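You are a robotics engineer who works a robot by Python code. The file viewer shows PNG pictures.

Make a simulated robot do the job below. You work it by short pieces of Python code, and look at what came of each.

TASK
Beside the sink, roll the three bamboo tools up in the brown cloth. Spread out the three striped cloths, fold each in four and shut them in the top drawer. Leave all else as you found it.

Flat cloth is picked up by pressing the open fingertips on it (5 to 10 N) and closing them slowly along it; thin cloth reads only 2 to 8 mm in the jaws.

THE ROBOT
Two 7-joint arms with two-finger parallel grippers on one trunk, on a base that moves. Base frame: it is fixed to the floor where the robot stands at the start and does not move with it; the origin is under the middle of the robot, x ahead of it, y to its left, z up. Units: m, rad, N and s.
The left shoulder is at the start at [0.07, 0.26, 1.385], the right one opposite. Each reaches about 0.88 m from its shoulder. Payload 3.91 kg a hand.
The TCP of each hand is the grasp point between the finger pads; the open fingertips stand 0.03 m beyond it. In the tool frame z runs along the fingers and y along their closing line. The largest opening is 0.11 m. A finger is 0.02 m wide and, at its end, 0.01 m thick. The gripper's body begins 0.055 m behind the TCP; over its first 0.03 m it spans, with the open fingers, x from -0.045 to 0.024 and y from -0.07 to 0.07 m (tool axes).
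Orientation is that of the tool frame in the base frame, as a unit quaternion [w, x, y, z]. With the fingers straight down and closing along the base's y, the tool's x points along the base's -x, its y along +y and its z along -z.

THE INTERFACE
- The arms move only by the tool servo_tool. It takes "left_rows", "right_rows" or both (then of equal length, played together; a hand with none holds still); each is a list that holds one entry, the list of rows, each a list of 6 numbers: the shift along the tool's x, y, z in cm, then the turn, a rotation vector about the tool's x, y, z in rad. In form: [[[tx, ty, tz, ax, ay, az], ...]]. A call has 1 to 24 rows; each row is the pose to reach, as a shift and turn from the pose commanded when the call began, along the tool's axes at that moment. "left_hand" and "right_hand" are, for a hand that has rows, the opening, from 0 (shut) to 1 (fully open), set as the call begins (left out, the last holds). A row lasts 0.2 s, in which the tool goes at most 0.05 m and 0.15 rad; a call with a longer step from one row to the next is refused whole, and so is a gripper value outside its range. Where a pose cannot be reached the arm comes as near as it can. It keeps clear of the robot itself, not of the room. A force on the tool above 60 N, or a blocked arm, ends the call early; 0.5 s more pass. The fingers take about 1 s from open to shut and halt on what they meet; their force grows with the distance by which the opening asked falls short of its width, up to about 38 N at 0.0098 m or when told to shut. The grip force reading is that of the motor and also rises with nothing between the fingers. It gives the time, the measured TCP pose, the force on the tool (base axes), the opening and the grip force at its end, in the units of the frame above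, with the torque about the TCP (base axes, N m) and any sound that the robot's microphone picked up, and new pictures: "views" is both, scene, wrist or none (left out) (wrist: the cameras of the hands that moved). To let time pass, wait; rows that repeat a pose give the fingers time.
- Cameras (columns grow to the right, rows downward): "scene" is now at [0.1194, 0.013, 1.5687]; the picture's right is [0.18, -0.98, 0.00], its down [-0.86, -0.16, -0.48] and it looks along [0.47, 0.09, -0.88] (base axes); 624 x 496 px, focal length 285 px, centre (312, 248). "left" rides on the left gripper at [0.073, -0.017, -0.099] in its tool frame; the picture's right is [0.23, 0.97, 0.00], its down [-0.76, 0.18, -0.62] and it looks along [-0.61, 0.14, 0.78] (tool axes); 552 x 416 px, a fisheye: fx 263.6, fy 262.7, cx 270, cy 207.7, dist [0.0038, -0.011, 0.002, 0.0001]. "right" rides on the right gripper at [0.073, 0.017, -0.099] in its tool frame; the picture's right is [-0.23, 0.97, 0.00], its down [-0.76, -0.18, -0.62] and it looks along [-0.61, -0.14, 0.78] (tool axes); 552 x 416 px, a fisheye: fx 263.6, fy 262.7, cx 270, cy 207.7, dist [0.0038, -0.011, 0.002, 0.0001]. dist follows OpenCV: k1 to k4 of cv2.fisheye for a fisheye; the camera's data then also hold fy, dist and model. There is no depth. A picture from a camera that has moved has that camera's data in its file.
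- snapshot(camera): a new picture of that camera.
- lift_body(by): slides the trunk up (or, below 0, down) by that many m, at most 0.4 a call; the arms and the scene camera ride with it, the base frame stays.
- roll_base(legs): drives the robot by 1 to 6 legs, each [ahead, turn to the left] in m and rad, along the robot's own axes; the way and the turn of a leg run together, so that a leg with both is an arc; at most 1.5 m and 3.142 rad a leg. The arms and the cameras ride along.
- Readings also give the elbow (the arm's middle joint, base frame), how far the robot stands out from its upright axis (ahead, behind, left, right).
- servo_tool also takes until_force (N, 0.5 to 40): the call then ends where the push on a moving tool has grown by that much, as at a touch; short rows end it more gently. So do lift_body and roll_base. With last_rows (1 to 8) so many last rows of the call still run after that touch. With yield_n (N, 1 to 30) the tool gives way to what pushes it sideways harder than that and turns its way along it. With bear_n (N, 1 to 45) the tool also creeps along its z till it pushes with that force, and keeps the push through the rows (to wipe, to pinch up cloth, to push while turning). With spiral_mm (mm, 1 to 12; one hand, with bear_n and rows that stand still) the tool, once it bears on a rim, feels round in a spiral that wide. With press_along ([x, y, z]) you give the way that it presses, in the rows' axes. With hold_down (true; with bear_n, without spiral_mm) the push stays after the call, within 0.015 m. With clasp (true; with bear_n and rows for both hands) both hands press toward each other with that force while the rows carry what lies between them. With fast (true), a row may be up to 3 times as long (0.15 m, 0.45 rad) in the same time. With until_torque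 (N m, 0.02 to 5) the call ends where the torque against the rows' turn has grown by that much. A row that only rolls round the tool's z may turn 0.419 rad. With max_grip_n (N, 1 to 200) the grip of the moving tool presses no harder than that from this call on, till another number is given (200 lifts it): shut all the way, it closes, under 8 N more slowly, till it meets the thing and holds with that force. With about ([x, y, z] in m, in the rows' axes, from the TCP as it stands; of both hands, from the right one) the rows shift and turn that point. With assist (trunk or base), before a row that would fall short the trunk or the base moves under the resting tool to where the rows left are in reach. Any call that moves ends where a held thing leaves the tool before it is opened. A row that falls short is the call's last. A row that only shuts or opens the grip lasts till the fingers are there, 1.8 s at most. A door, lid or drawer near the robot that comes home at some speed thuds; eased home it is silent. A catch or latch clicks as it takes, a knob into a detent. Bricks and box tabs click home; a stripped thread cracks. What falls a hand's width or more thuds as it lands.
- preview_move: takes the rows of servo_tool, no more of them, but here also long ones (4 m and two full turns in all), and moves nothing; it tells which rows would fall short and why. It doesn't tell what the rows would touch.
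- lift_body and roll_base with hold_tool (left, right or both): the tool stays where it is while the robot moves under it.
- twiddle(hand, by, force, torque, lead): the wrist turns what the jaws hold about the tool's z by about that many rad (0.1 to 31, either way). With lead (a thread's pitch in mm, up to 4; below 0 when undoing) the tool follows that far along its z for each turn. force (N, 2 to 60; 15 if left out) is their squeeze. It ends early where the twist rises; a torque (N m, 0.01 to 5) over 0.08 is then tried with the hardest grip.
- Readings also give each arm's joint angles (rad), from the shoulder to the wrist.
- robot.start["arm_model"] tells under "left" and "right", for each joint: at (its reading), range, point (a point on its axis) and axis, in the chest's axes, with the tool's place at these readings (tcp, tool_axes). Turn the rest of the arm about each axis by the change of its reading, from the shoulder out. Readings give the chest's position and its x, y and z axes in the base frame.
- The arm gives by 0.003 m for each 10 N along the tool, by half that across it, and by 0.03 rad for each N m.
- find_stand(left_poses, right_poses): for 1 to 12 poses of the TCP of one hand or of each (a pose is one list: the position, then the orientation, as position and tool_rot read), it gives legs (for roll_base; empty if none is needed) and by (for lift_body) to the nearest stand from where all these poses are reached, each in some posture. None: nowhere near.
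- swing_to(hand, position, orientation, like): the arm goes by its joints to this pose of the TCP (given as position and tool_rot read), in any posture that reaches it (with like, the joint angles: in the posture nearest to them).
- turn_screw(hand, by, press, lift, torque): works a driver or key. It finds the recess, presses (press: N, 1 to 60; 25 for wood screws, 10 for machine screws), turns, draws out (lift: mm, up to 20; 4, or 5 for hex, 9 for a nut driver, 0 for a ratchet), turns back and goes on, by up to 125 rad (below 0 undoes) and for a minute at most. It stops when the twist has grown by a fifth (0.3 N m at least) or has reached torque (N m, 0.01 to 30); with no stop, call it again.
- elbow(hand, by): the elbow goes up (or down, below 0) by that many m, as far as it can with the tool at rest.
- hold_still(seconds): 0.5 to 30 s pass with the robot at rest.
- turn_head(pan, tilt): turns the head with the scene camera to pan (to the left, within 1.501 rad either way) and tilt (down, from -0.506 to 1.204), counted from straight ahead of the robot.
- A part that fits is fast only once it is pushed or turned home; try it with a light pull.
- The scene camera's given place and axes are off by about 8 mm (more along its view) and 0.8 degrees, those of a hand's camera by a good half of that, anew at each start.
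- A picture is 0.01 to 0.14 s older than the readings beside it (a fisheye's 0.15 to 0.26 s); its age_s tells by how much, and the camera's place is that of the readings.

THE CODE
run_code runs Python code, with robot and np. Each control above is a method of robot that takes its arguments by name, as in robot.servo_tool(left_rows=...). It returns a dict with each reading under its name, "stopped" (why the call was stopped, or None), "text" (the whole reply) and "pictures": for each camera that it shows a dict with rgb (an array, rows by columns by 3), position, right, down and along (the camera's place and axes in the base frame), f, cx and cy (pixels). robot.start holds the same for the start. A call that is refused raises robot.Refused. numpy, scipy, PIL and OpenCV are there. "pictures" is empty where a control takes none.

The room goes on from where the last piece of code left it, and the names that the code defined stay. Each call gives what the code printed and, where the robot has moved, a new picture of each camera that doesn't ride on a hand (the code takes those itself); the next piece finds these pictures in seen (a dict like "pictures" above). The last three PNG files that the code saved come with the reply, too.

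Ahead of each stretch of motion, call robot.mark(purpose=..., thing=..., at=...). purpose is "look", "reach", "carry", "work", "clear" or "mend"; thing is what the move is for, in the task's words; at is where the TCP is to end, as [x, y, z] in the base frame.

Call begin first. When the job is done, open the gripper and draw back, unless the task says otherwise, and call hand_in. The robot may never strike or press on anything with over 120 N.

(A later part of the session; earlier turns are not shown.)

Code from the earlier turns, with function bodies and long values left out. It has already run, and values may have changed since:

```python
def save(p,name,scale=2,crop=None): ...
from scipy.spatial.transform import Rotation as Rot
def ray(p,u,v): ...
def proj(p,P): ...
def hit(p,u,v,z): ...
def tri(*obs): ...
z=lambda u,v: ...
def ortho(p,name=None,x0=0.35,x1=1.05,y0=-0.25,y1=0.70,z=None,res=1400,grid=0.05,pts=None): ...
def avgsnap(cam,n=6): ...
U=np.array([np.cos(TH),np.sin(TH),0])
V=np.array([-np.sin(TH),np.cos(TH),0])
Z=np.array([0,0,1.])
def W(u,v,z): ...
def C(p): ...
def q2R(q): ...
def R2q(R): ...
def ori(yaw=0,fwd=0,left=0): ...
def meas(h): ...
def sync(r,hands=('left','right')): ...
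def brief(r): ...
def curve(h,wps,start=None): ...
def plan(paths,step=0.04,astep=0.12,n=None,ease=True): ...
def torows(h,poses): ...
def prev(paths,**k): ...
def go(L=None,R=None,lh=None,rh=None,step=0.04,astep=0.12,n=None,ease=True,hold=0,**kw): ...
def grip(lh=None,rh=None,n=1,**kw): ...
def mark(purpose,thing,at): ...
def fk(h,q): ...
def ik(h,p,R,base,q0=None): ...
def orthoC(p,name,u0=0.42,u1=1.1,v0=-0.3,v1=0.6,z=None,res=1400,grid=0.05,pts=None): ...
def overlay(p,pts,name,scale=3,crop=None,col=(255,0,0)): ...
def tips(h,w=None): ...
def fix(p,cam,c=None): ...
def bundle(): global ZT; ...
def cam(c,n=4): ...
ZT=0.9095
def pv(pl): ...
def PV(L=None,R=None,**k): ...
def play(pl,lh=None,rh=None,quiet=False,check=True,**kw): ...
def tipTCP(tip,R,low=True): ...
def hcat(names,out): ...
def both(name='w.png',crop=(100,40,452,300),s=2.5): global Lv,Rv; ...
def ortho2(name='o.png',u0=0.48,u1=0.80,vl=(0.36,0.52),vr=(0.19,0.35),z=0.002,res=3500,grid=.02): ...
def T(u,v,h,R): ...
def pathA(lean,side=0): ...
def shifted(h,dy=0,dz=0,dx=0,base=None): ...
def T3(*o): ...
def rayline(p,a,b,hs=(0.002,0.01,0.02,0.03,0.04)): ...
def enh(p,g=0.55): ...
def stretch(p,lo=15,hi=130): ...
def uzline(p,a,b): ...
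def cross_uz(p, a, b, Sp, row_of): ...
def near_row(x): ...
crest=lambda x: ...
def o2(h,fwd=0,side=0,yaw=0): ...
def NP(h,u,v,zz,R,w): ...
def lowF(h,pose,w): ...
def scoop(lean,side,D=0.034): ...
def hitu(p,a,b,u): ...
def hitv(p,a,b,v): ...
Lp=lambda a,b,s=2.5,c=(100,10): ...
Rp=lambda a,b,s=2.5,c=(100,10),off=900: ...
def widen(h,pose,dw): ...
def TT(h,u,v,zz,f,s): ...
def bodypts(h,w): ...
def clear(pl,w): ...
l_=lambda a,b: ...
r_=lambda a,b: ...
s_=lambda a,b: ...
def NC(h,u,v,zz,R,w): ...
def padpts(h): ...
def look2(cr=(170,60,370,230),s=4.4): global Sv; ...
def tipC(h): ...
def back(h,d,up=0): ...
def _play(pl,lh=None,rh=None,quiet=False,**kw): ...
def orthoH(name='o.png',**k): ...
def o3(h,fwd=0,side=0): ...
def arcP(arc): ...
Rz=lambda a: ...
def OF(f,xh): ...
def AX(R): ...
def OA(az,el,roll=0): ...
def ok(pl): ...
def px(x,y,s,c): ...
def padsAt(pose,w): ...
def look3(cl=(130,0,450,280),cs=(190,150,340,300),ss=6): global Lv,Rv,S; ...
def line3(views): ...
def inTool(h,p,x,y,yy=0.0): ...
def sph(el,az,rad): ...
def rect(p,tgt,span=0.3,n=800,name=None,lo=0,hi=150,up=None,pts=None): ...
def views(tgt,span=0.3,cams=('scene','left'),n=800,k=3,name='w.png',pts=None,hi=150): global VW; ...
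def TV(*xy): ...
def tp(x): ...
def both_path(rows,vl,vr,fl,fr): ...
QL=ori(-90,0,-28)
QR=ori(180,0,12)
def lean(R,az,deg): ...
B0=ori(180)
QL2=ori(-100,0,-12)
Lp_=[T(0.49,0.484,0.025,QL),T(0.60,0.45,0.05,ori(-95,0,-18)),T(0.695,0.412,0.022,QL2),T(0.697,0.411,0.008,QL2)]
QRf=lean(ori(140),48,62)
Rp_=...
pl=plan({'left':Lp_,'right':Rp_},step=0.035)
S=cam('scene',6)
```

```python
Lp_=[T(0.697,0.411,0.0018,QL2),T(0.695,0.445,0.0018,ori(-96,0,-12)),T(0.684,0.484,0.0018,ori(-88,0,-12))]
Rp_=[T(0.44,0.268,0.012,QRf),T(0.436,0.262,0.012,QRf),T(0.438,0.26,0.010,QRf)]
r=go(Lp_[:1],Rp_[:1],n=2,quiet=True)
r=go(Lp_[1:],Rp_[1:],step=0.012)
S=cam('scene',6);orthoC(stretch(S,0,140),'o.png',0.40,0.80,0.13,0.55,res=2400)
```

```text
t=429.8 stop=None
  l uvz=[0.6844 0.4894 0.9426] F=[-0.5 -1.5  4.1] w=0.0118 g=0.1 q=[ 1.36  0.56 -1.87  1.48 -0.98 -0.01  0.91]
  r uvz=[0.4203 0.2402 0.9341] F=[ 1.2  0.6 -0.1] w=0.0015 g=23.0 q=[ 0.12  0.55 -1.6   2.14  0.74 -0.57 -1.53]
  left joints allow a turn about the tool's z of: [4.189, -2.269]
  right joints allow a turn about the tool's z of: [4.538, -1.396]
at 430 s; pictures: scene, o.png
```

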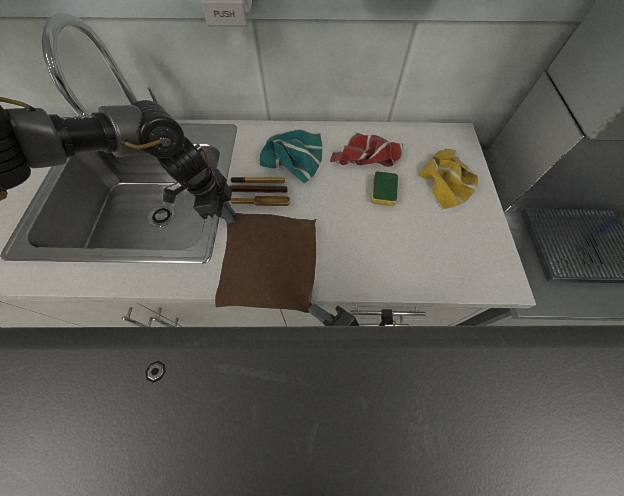

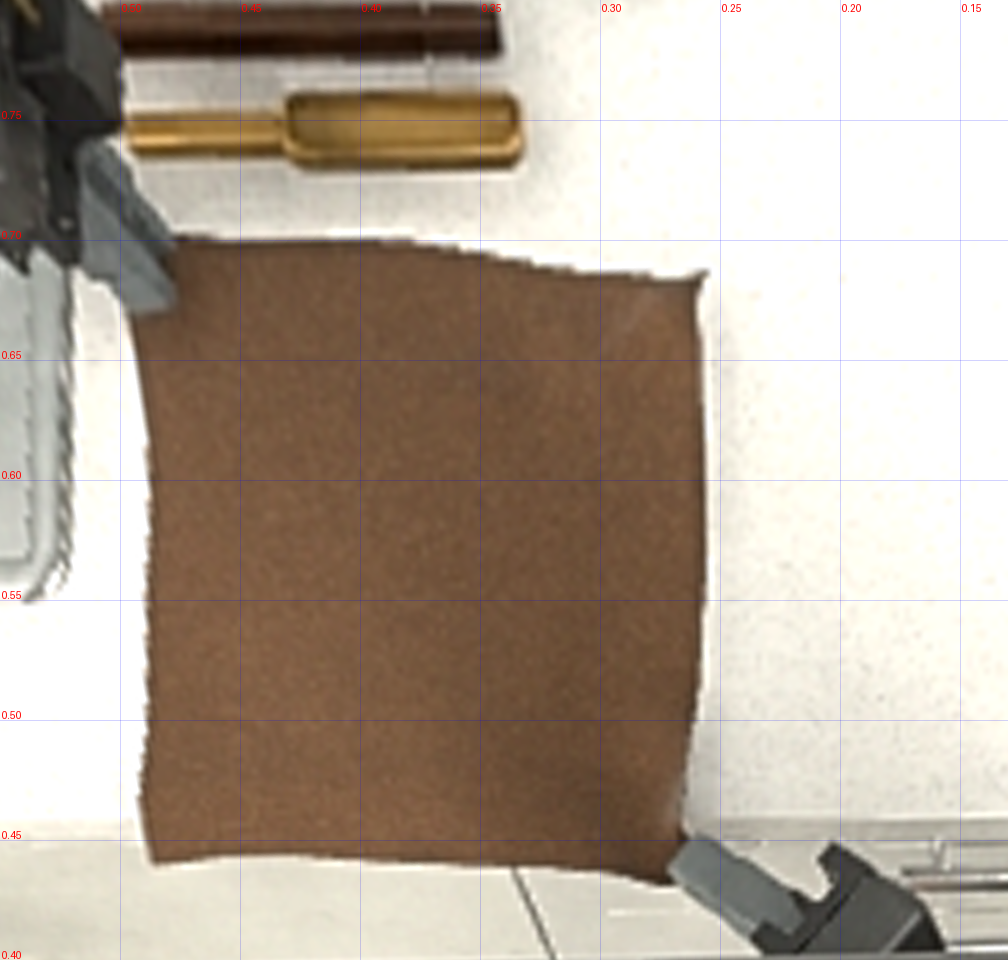

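```python
QT=ori(-90,0,0)
mark('reach','three bamboo tools',T(0.776,0.367,0.002,QT)[0])
r=go(L=[T(0.686,0.48,0.03,ori(-88,0,-10)),T(0.74,0.41,0.06,QT),T(0.776,0.368,0.045,QT)],lh=0.108,step=0.03)
Lv=cam('left',6);S=cam('scene',6)
pts=[C(p) for p in padsAt(T(0.776,0.368,0.002,QT),0.108)]
orthoC(stretch(Lv,0,170),'o.png',0.66,0.88,0.22,0.53,z=ZT+0.008,res=3500,grid=0.02,pts=pts)
rect(Lv,(0.68,0.27,0.005),0.10,700,'a.png',hi=140)
```

```text
t=431.8 stop=None
  l uvz=[0.776  0.3672 0.9855] F=[ 0.1 -0.7  0.4] w=0.1075 g=0.0 q=[ 1.47  0.   -1.97  0.84 -1.19  0.19  0.87]
  r uvz=[0.4205 0.2396 0.9344] F=[0.9 0.2 0. ] w=0.0015 g=22.9 q=[ 0.11  0.55 -1.6   2.15  0.74 -0.58 -1.54]
  left joints allow a turn about the tool's z of: [4.189, -2.443]
at 432 s; pictures: scene, o.png, a.png
```

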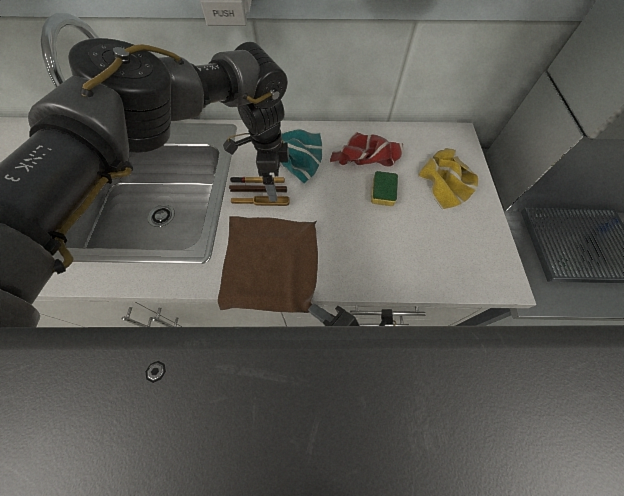

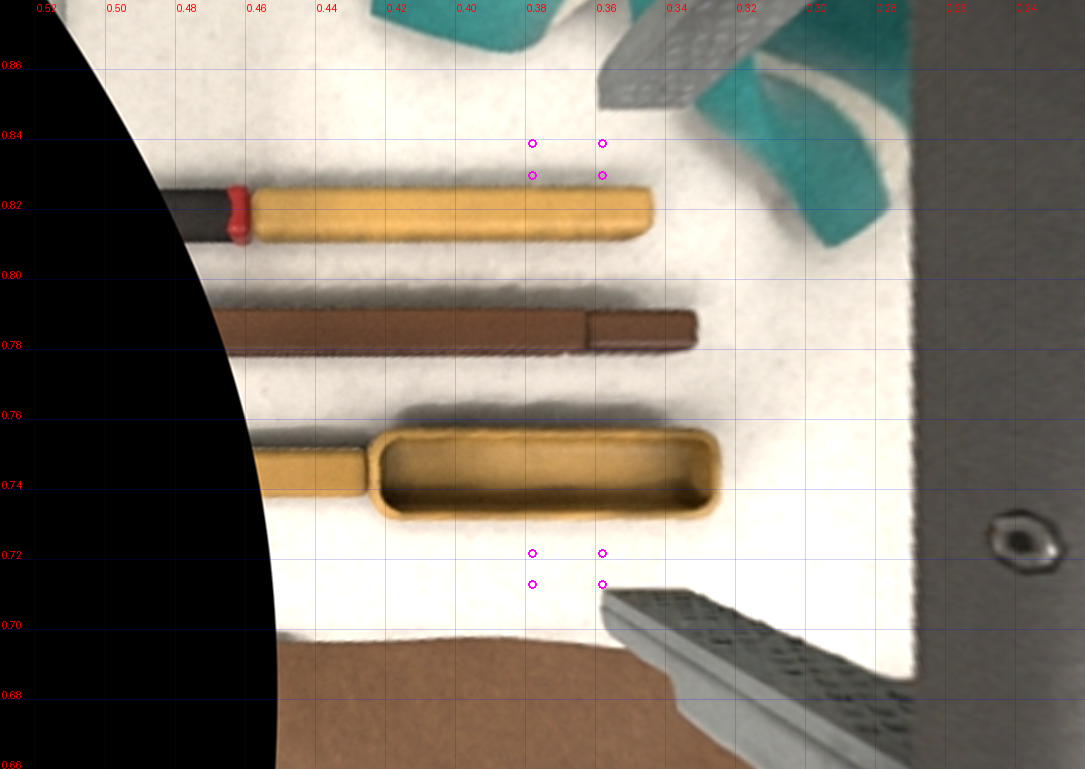

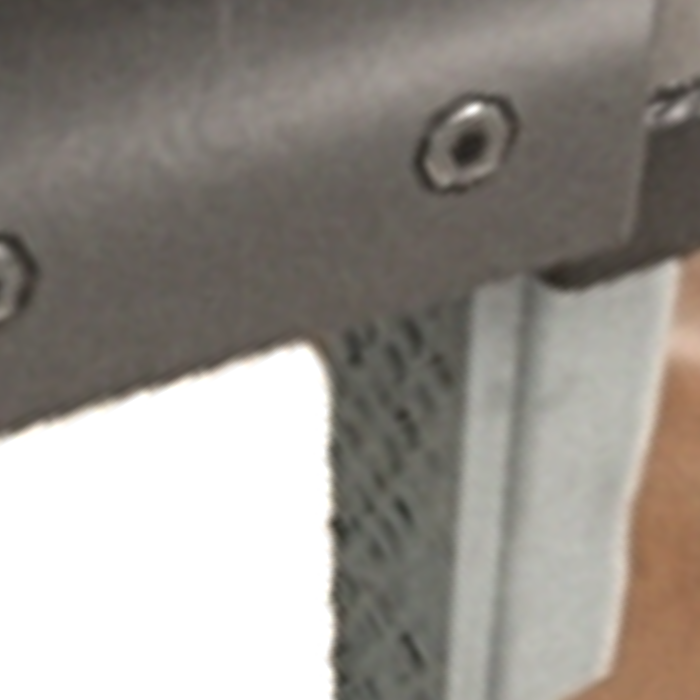

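```python
import linecache, inspect
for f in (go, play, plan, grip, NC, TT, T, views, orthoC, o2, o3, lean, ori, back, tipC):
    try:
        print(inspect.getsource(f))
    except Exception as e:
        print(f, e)
p=cam('scene',3)
orthoC(stretch(p,0,255),'o.png',0.38,1.08,-0.3,0.6,res=0.001,grid=0.05)
pl=cam('left',3); save(pl,'l.png',2)
print(tipC('left'),tipC('right'))
```

```text
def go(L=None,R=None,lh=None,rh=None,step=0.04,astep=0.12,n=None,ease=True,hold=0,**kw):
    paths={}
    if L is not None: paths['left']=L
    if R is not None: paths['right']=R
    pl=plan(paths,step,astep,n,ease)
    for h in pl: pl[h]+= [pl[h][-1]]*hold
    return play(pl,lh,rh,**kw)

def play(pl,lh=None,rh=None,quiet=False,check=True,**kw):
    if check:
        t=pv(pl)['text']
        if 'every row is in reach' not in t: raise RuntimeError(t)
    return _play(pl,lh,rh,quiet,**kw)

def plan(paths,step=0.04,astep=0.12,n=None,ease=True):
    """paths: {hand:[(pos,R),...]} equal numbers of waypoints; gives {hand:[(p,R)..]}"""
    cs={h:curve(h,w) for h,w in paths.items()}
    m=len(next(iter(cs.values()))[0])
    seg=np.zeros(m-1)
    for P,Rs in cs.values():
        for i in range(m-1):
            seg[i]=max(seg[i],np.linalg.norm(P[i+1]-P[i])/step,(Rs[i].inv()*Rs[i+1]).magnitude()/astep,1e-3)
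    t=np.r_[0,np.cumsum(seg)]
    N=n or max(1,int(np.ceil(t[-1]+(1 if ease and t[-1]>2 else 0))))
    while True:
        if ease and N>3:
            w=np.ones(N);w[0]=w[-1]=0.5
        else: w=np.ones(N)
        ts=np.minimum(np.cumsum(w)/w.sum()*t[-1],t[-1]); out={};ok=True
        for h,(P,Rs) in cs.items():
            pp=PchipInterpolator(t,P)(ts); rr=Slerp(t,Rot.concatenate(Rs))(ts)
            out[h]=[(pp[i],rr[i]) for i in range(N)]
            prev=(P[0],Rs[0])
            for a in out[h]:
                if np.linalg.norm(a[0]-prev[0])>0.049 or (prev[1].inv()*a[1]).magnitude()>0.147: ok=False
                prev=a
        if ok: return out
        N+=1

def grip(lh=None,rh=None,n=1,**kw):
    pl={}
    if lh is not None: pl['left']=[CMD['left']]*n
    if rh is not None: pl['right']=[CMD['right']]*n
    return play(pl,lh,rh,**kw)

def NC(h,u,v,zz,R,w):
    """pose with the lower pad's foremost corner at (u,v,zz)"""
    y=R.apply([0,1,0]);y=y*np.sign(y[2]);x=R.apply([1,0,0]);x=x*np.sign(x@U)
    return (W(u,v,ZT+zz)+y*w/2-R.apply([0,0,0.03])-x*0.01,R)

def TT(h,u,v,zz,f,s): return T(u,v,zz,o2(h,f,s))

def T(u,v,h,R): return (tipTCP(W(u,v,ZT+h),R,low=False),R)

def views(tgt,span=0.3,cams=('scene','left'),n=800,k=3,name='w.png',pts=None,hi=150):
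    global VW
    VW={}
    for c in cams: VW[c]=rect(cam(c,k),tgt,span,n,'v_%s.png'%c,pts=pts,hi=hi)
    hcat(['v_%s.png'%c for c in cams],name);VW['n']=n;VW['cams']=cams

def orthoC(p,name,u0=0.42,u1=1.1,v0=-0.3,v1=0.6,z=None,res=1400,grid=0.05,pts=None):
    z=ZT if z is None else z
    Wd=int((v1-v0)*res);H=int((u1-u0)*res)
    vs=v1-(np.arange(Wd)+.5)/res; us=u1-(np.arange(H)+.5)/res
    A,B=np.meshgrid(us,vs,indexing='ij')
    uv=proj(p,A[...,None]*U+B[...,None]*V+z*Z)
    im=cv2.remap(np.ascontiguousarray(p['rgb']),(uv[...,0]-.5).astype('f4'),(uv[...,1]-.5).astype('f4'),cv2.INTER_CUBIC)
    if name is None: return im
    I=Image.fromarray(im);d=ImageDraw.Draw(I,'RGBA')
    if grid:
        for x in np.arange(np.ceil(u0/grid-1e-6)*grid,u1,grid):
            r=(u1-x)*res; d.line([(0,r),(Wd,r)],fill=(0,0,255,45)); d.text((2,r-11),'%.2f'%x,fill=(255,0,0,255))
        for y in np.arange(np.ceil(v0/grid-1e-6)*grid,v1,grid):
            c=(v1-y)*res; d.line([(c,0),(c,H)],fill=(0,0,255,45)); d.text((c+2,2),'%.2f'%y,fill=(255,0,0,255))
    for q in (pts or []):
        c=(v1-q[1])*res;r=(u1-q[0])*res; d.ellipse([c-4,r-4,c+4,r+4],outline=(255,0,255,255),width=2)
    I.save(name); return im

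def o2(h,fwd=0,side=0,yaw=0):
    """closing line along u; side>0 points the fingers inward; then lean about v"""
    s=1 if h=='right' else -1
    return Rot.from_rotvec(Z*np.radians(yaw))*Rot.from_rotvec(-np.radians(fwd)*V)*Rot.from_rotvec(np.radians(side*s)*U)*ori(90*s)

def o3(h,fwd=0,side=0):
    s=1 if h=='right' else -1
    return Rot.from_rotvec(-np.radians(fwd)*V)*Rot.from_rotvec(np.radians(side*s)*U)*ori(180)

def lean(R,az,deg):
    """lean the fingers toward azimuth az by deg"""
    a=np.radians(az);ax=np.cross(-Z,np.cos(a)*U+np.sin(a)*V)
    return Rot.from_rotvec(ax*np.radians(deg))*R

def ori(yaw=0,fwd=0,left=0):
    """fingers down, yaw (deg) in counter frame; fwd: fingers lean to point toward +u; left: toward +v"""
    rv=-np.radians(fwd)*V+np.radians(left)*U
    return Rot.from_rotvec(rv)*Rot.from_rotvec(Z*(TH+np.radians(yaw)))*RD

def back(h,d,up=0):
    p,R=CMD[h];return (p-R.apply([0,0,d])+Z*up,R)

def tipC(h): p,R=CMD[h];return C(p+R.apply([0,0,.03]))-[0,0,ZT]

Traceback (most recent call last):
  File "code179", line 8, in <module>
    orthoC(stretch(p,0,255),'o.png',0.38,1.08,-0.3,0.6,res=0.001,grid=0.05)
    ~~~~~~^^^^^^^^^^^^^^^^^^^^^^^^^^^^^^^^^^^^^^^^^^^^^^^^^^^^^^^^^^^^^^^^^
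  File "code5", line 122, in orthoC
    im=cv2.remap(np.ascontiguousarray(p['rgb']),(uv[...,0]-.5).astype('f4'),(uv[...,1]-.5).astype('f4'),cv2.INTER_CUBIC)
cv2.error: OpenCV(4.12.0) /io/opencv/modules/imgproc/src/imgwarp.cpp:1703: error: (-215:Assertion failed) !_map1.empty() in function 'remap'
at 432 s; pictures: none, as the robot has not moved
```

```python
p=cam('scene',3)
orthoC(p,'o.png',0.38,1.08,-0.3,0.6,res=1400,grid=0.05)
pl=cam('left',3); save(pl,'l.png',2)
save(p,'s.png',2)
print(tipC('left'),tipC('right'))
```

```text
[0.776  0.3672 0.046 ] [0.438 0.26  0.01 ]
at 432 s; pictures: o.png, l.png, s.png
```

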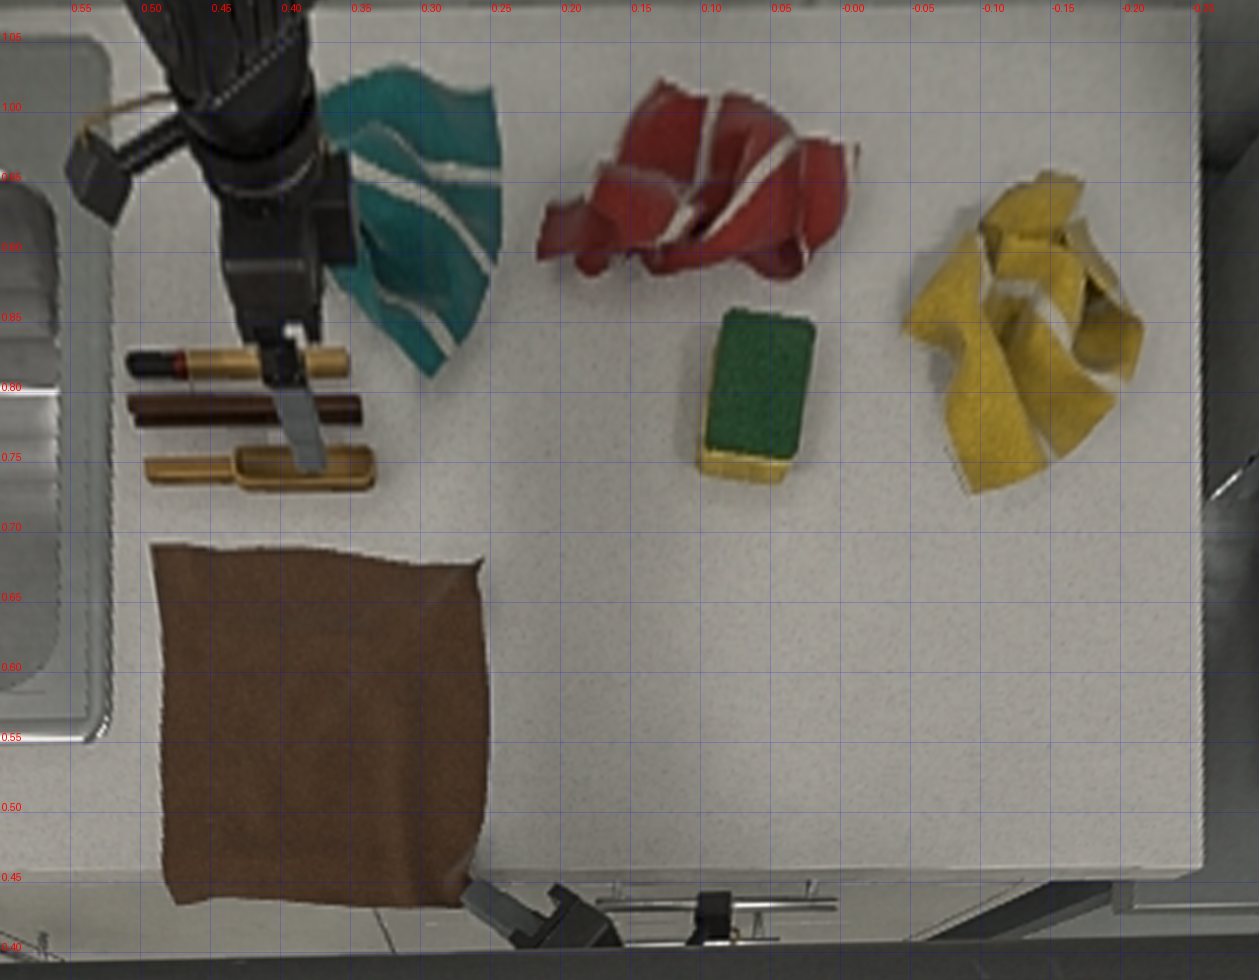

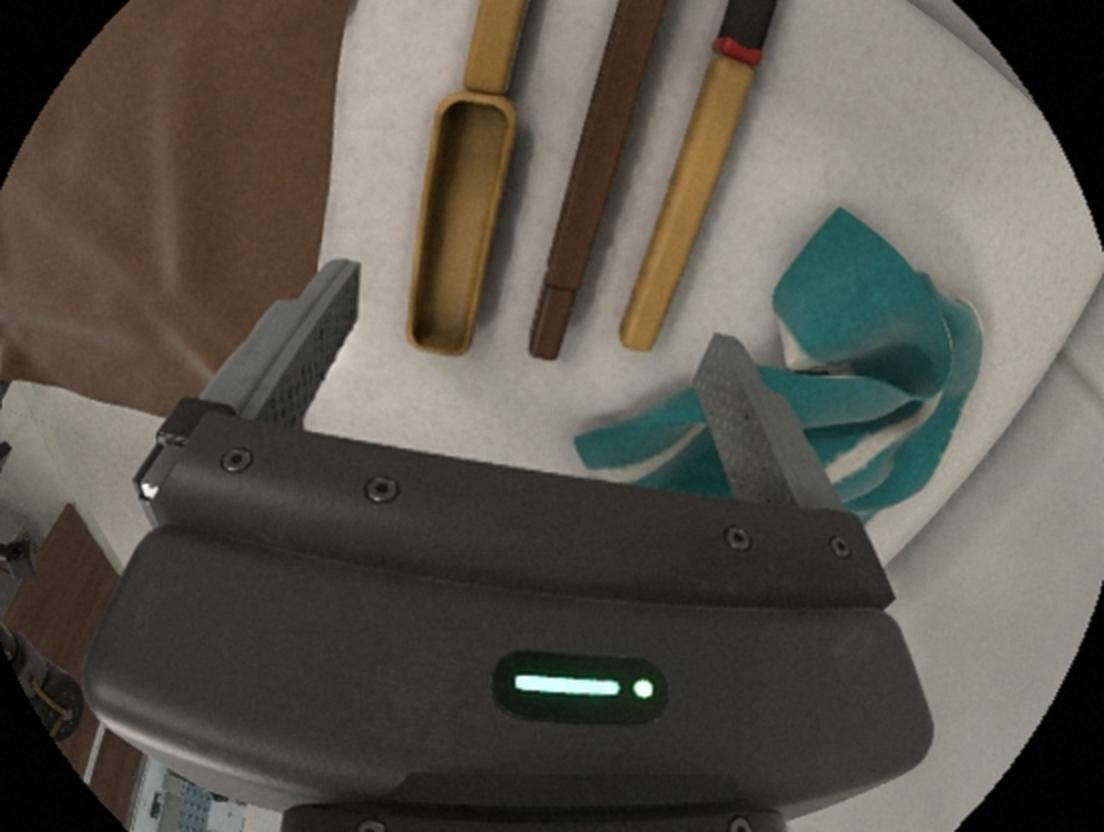

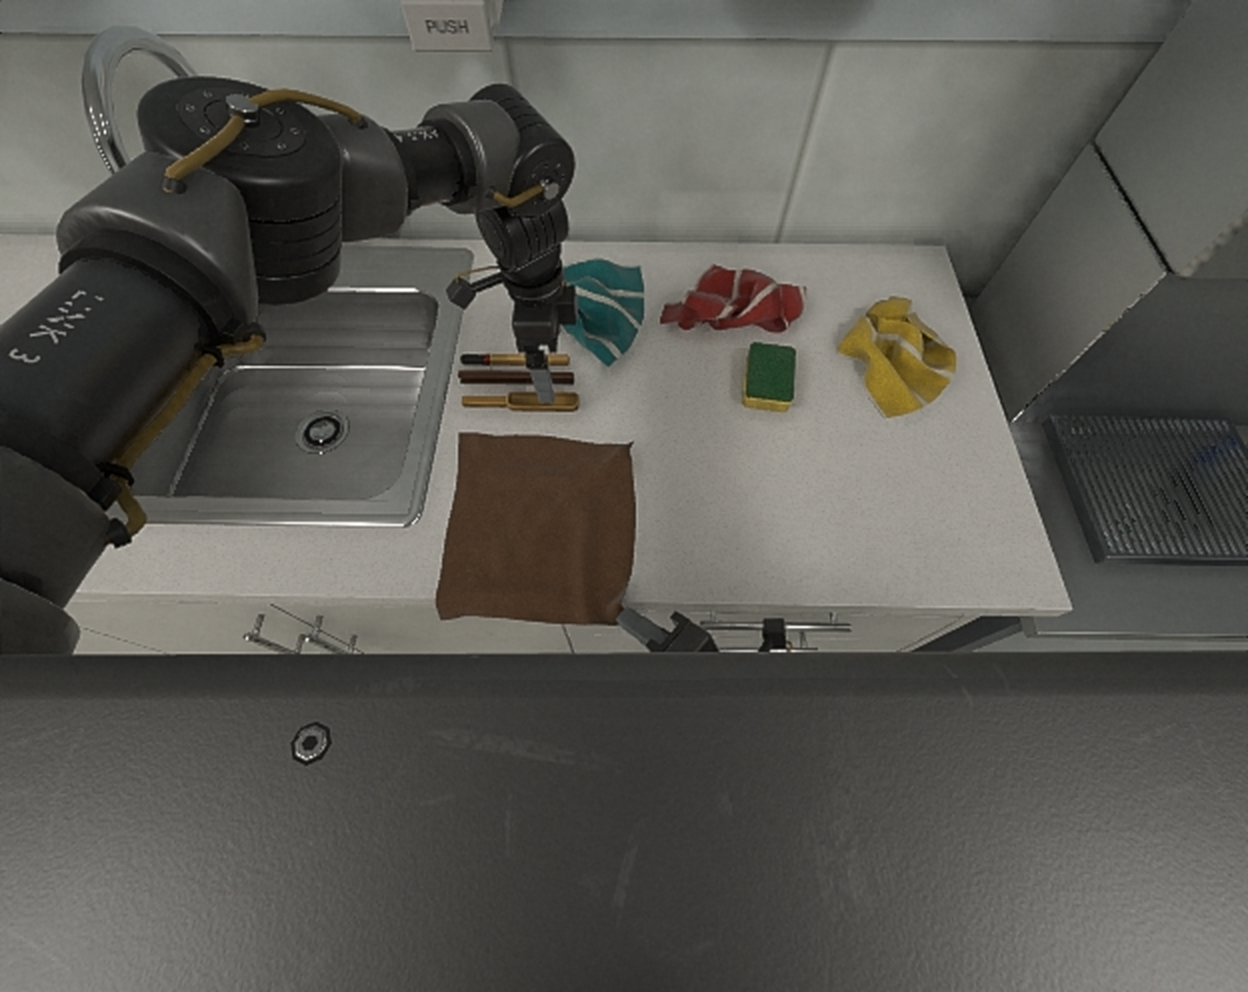

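```python
orthoC(pl,'o.png',0.68,0.90,0.28,0.52,z=ZT+0.008,res=4000,grid=0.01,pts=[(0.779-0.054,0.36),(0.779+0.054,0.36),(0.779-0.064,0.36),(0.779+0.064,0.36)])
```

```text
at 432 s; pictures: o.png
```

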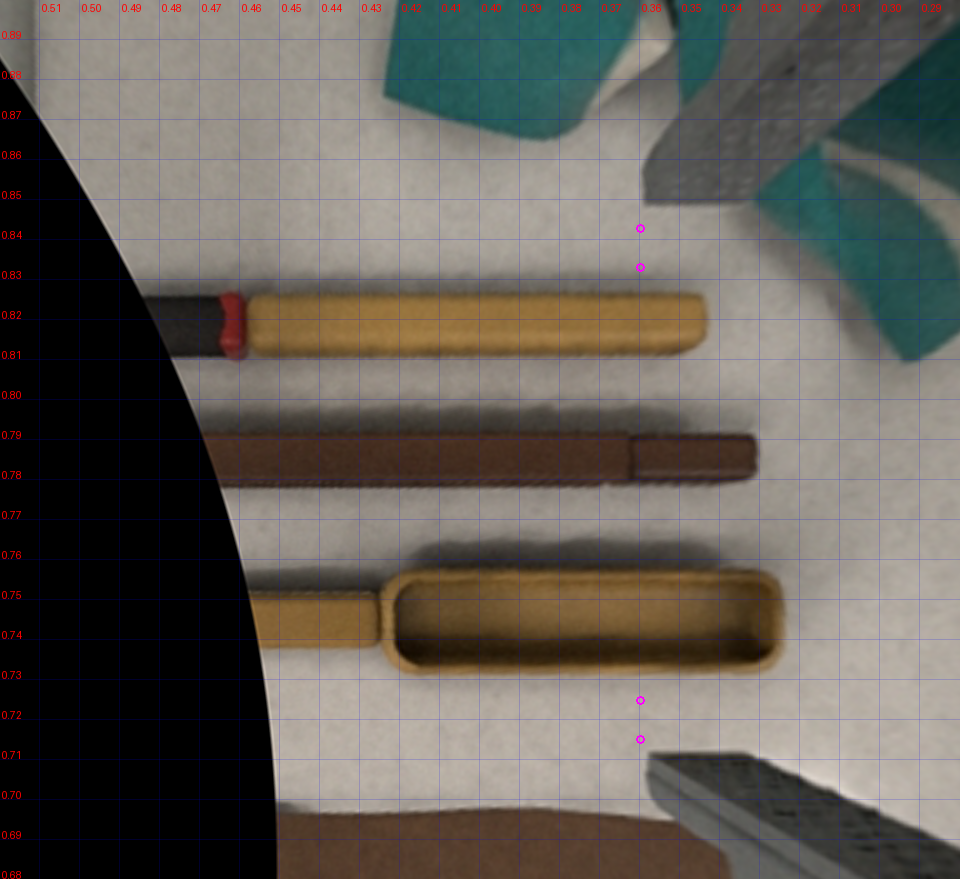

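```python
g=T(.779,.364,.002,QT)
mark('reach','three bamboo tools',g[0])
r=go(L=[T(.779,.365,.028,QT),g],step=.016,lh=0.11)
r=grip(lh=0,n=8,max_grip_n=12,check=False)
Lv=cam('left',3);save(Lv,'l.png',2)
orthoC(Lv,'o.png',0.68,0.90,0.28,0.52,z=ZT+0.008,res=4000,grid=0.01)
```

```text
t=433.4 stop=None
  l uvz=[0.7784 0.3646 0.942 ] F=[-2.2 -0.6  3.7] w=0.1098 g=0.0 q=[ 1.38 -0.07 -2.04  0.66 -1.13  0.23  0.8 ]
  r uvz=[0.42   0.24   0.9344] F=[0.9 0.3 0.1] w=0.0015 g=22.9 q=[ 0.11  0.55 -1.6   2.14  0.74 -0.58 -1.53]
  left joints allow a turn about the tool's z of: [4.189, -2.793]
t=440.0 stop=None
  l uvz=[0.7788 0.3643 0.9419] F=[0.  0.  0.6] w=0.0517 g=9.5 q=[ 1.38 -0.07 -2.03  0.66 -1.13  0.22  0.81]
  r uvz=[0.4205 0.2402 0.9343] F=[0.7 0.3 0. ] w=0.0015 g=23.1 q=[ 0.12  0.55 -1.6   2.14  0.74 -0.58 -1.54]
  left joints allow a turn about the tool's z of: [4.189, -2.793]
at 440 s; pictures: scene, l.png, o.png
```

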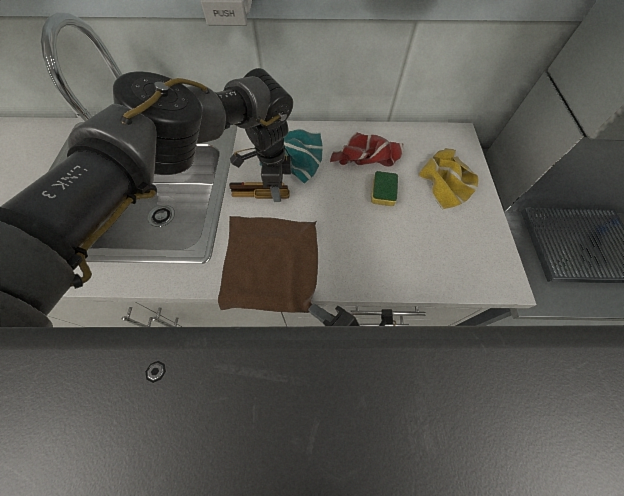

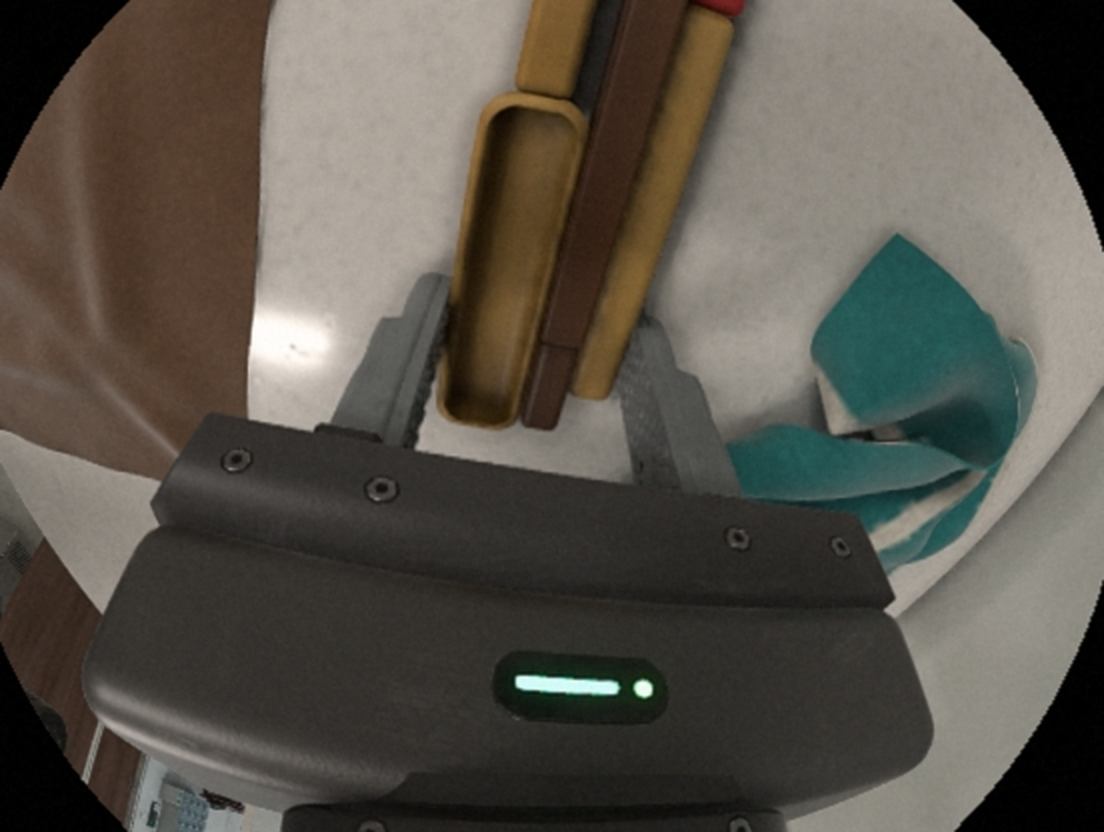

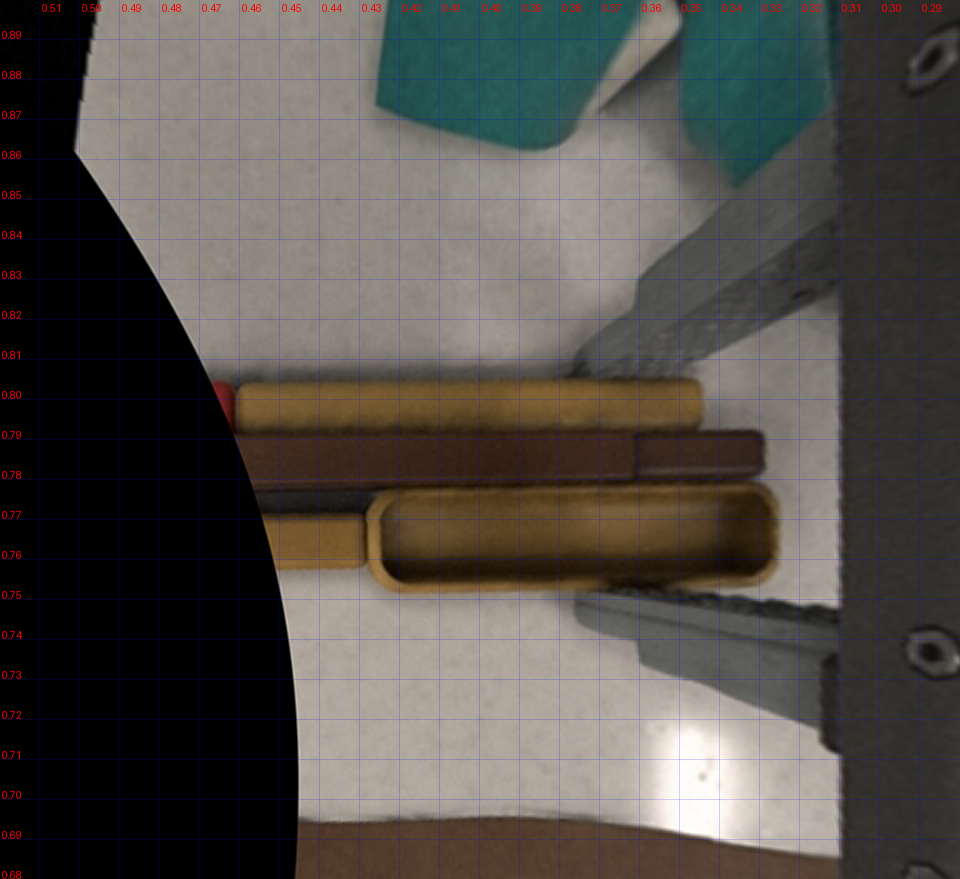

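```python
mark('carry','three bamboo tools',T(.561,.321,.003,QT)[0])
r=go(L=[T(.778,.364,.010,QT),T(.765,.360,.022,QT)],step=.008,max_grip_n=16)
Lv=cam('left',3);save(Lv,'l.png',2)
Sv=cam('scene',8);save(stretch(Sv,15,200),'s.png',8,(210,160,330,240))
```

```text
t=441.9 stop=None
  l uvz=[0.765  0.361  0.9616] F=[-0.1  0.1 -0.1] w=0.0513 g=14.3 q=[ 1.42  0.   -1.96  0.85 -1.17  0.13  0.89]
  r uvz=[0.4205 0.2403 0.9344] F=[0.8 0.3 0. ] w=0.0015 g=22.8 q=[ 0.12  0.55 -1.6   2.14  0.74 -0.58 -1.54]
  left joints allow a turn about the tool's z of: [4.363, -2.443]
at 444 s; pictures: scene, l.png, s.png
```

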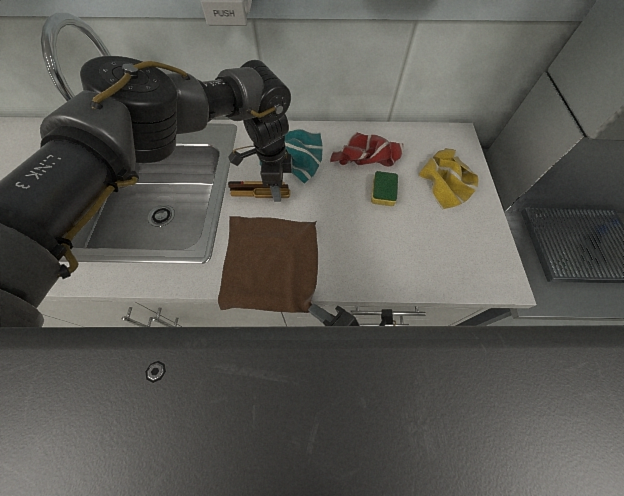

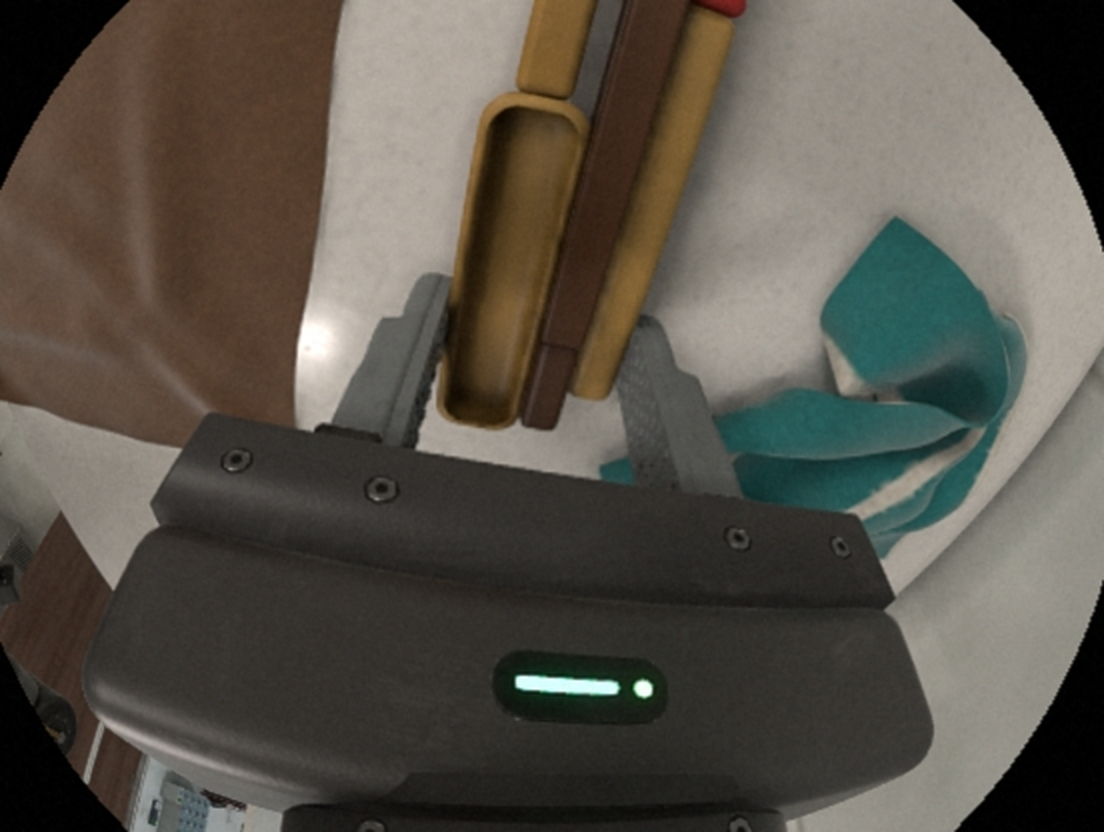

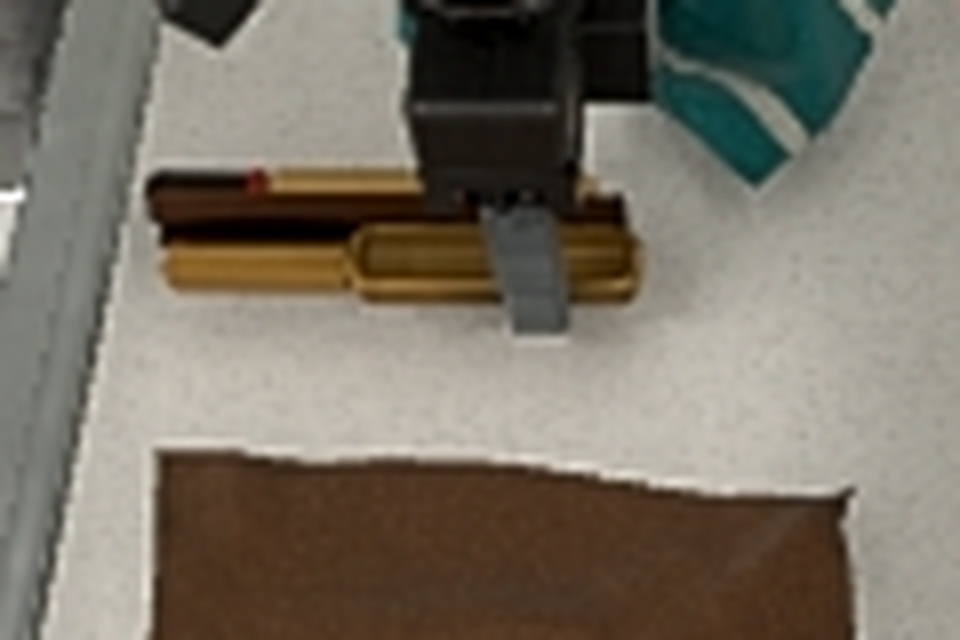

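```python
g=T(.554,.321,.0038,QT)
r=go(L=[T(.66,.335,.030,QT),T(.565,.322,.020,QT),T(.554,.321,.010,QT),g],step=.022,hold=1)
Lv=cam('left',3);save(Lv,'l.png',2)
Sv=cam('scene',8);orthoC(stretch(Sv,15,200),'o.png',0.40,0.74,0.2,0.54,res=2800,grid=.02)
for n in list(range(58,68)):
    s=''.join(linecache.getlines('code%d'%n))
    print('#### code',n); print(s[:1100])
```

```text
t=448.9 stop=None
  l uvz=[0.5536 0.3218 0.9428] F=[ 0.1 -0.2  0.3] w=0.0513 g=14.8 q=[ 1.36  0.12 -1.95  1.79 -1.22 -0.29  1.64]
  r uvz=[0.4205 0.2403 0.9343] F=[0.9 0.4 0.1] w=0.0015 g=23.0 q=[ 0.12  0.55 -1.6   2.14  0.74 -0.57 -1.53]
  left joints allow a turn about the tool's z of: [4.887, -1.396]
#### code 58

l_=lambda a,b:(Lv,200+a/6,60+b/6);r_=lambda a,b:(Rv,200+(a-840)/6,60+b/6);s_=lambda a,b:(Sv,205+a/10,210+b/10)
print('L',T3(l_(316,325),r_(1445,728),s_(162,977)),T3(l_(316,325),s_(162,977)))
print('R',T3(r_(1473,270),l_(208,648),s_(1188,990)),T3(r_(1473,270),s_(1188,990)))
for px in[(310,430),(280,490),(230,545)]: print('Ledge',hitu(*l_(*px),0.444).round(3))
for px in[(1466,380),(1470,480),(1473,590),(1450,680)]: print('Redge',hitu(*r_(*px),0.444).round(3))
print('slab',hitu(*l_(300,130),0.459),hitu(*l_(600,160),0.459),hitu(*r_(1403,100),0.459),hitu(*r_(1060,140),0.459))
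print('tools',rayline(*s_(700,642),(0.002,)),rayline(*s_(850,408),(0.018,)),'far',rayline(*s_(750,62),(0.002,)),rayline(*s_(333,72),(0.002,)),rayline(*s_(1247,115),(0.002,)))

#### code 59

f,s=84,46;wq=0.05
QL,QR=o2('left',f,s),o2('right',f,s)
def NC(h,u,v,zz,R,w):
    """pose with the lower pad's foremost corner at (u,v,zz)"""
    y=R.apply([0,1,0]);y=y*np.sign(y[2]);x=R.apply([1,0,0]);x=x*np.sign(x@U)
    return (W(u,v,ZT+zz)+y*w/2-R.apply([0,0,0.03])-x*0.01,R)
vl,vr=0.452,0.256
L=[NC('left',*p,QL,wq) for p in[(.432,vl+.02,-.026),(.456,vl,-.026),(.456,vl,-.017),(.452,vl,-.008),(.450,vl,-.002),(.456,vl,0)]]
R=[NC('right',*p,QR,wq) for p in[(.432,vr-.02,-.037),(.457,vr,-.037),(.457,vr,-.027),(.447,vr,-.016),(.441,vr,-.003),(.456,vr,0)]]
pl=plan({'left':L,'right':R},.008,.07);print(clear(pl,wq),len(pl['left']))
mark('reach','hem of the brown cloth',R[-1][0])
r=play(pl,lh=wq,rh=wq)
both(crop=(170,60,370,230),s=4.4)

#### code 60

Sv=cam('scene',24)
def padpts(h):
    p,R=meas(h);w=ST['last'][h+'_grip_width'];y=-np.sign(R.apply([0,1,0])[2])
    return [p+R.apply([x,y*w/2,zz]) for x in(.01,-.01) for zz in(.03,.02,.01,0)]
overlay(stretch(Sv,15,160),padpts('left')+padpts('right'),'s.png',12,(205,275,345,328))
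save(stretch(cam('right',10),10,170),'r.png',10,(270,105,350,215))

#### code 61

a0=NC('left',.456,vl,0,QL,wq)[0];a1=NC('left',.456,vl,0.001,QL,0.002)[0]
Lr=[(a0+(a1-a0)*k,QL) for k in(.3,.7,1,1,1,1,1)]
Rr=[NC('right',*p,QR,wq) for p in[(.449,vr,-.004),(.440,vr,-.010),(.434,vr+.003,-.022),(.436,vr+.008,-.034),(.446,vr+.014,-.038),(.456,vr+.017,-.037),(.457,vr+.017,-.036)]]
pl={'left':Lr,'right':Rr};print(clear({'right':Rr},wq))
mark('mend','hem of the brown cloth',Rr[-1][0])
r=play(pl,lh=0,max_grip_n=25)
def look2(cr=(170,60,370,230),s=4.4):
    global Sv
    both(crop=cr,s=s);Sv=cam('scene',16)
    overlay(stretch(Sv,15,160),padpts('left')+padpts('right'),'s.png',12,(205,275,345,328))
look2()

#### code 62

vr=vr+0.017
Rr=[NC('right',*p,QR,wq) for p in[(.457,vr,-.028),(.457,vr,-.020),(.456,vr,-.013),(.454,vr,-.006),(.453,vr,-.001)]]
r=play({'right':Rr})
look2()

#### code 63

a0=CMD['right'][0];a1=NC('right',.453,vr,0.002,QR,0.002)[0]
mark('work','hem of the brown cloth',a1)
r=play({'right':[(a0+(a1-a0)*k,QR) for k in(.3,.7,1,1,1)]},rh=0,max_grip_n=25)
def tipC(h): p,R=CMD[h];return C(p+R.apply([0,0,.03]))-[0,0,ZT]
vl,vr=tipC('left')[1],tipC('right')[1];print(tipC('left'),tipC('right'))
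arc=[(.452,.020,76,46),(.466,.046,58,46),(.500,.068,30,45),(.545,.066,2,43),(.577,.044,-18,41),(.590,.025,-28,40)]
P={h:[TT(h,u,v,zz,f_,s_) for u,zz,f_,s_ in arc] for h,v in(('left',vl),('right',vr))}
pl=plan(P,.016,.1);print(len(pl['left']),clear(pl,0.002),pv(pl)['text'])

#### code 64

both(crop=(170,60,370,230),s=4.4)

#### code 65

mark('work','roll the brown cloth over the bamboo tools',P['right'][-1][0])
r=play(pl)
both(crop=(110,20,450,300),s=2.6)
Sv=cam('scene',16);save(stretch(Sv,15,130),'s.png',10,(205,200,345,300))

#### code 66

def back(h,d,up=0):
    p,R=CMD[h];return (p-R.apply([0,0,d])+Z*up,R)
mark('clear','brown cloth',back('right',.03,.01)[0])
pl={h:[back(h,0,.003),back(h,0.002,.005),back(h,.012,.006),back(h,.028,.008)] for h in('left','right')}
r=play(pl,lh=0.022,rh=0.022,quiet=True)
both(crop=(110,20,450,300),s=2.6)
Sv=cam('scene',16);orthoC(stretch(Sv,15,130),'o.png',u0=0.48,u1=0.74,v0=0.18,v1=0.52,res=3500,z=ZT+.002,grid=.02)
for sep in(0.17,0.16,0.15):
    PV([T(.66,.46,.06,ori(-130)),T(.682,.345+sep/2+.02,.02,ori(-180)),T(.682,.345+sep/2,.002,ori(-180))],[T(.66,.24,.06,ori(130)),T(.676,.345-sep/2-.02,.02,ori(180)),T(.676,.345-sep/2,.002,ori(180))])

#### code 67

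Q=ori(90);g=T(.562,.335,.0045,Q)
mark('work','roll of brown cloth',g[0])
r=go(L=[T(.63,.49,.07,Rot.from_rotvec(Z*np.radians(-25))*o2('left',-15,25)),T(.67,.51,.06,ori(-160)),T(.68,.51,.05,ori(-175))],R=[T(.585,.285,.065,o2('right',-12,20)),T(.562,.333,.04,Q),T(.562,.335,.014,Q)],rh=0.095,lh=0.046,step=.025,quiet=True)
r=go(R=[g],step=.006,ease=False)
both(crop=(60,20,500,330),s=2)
at 449 s; pictures: scene, l.png, o.png
```

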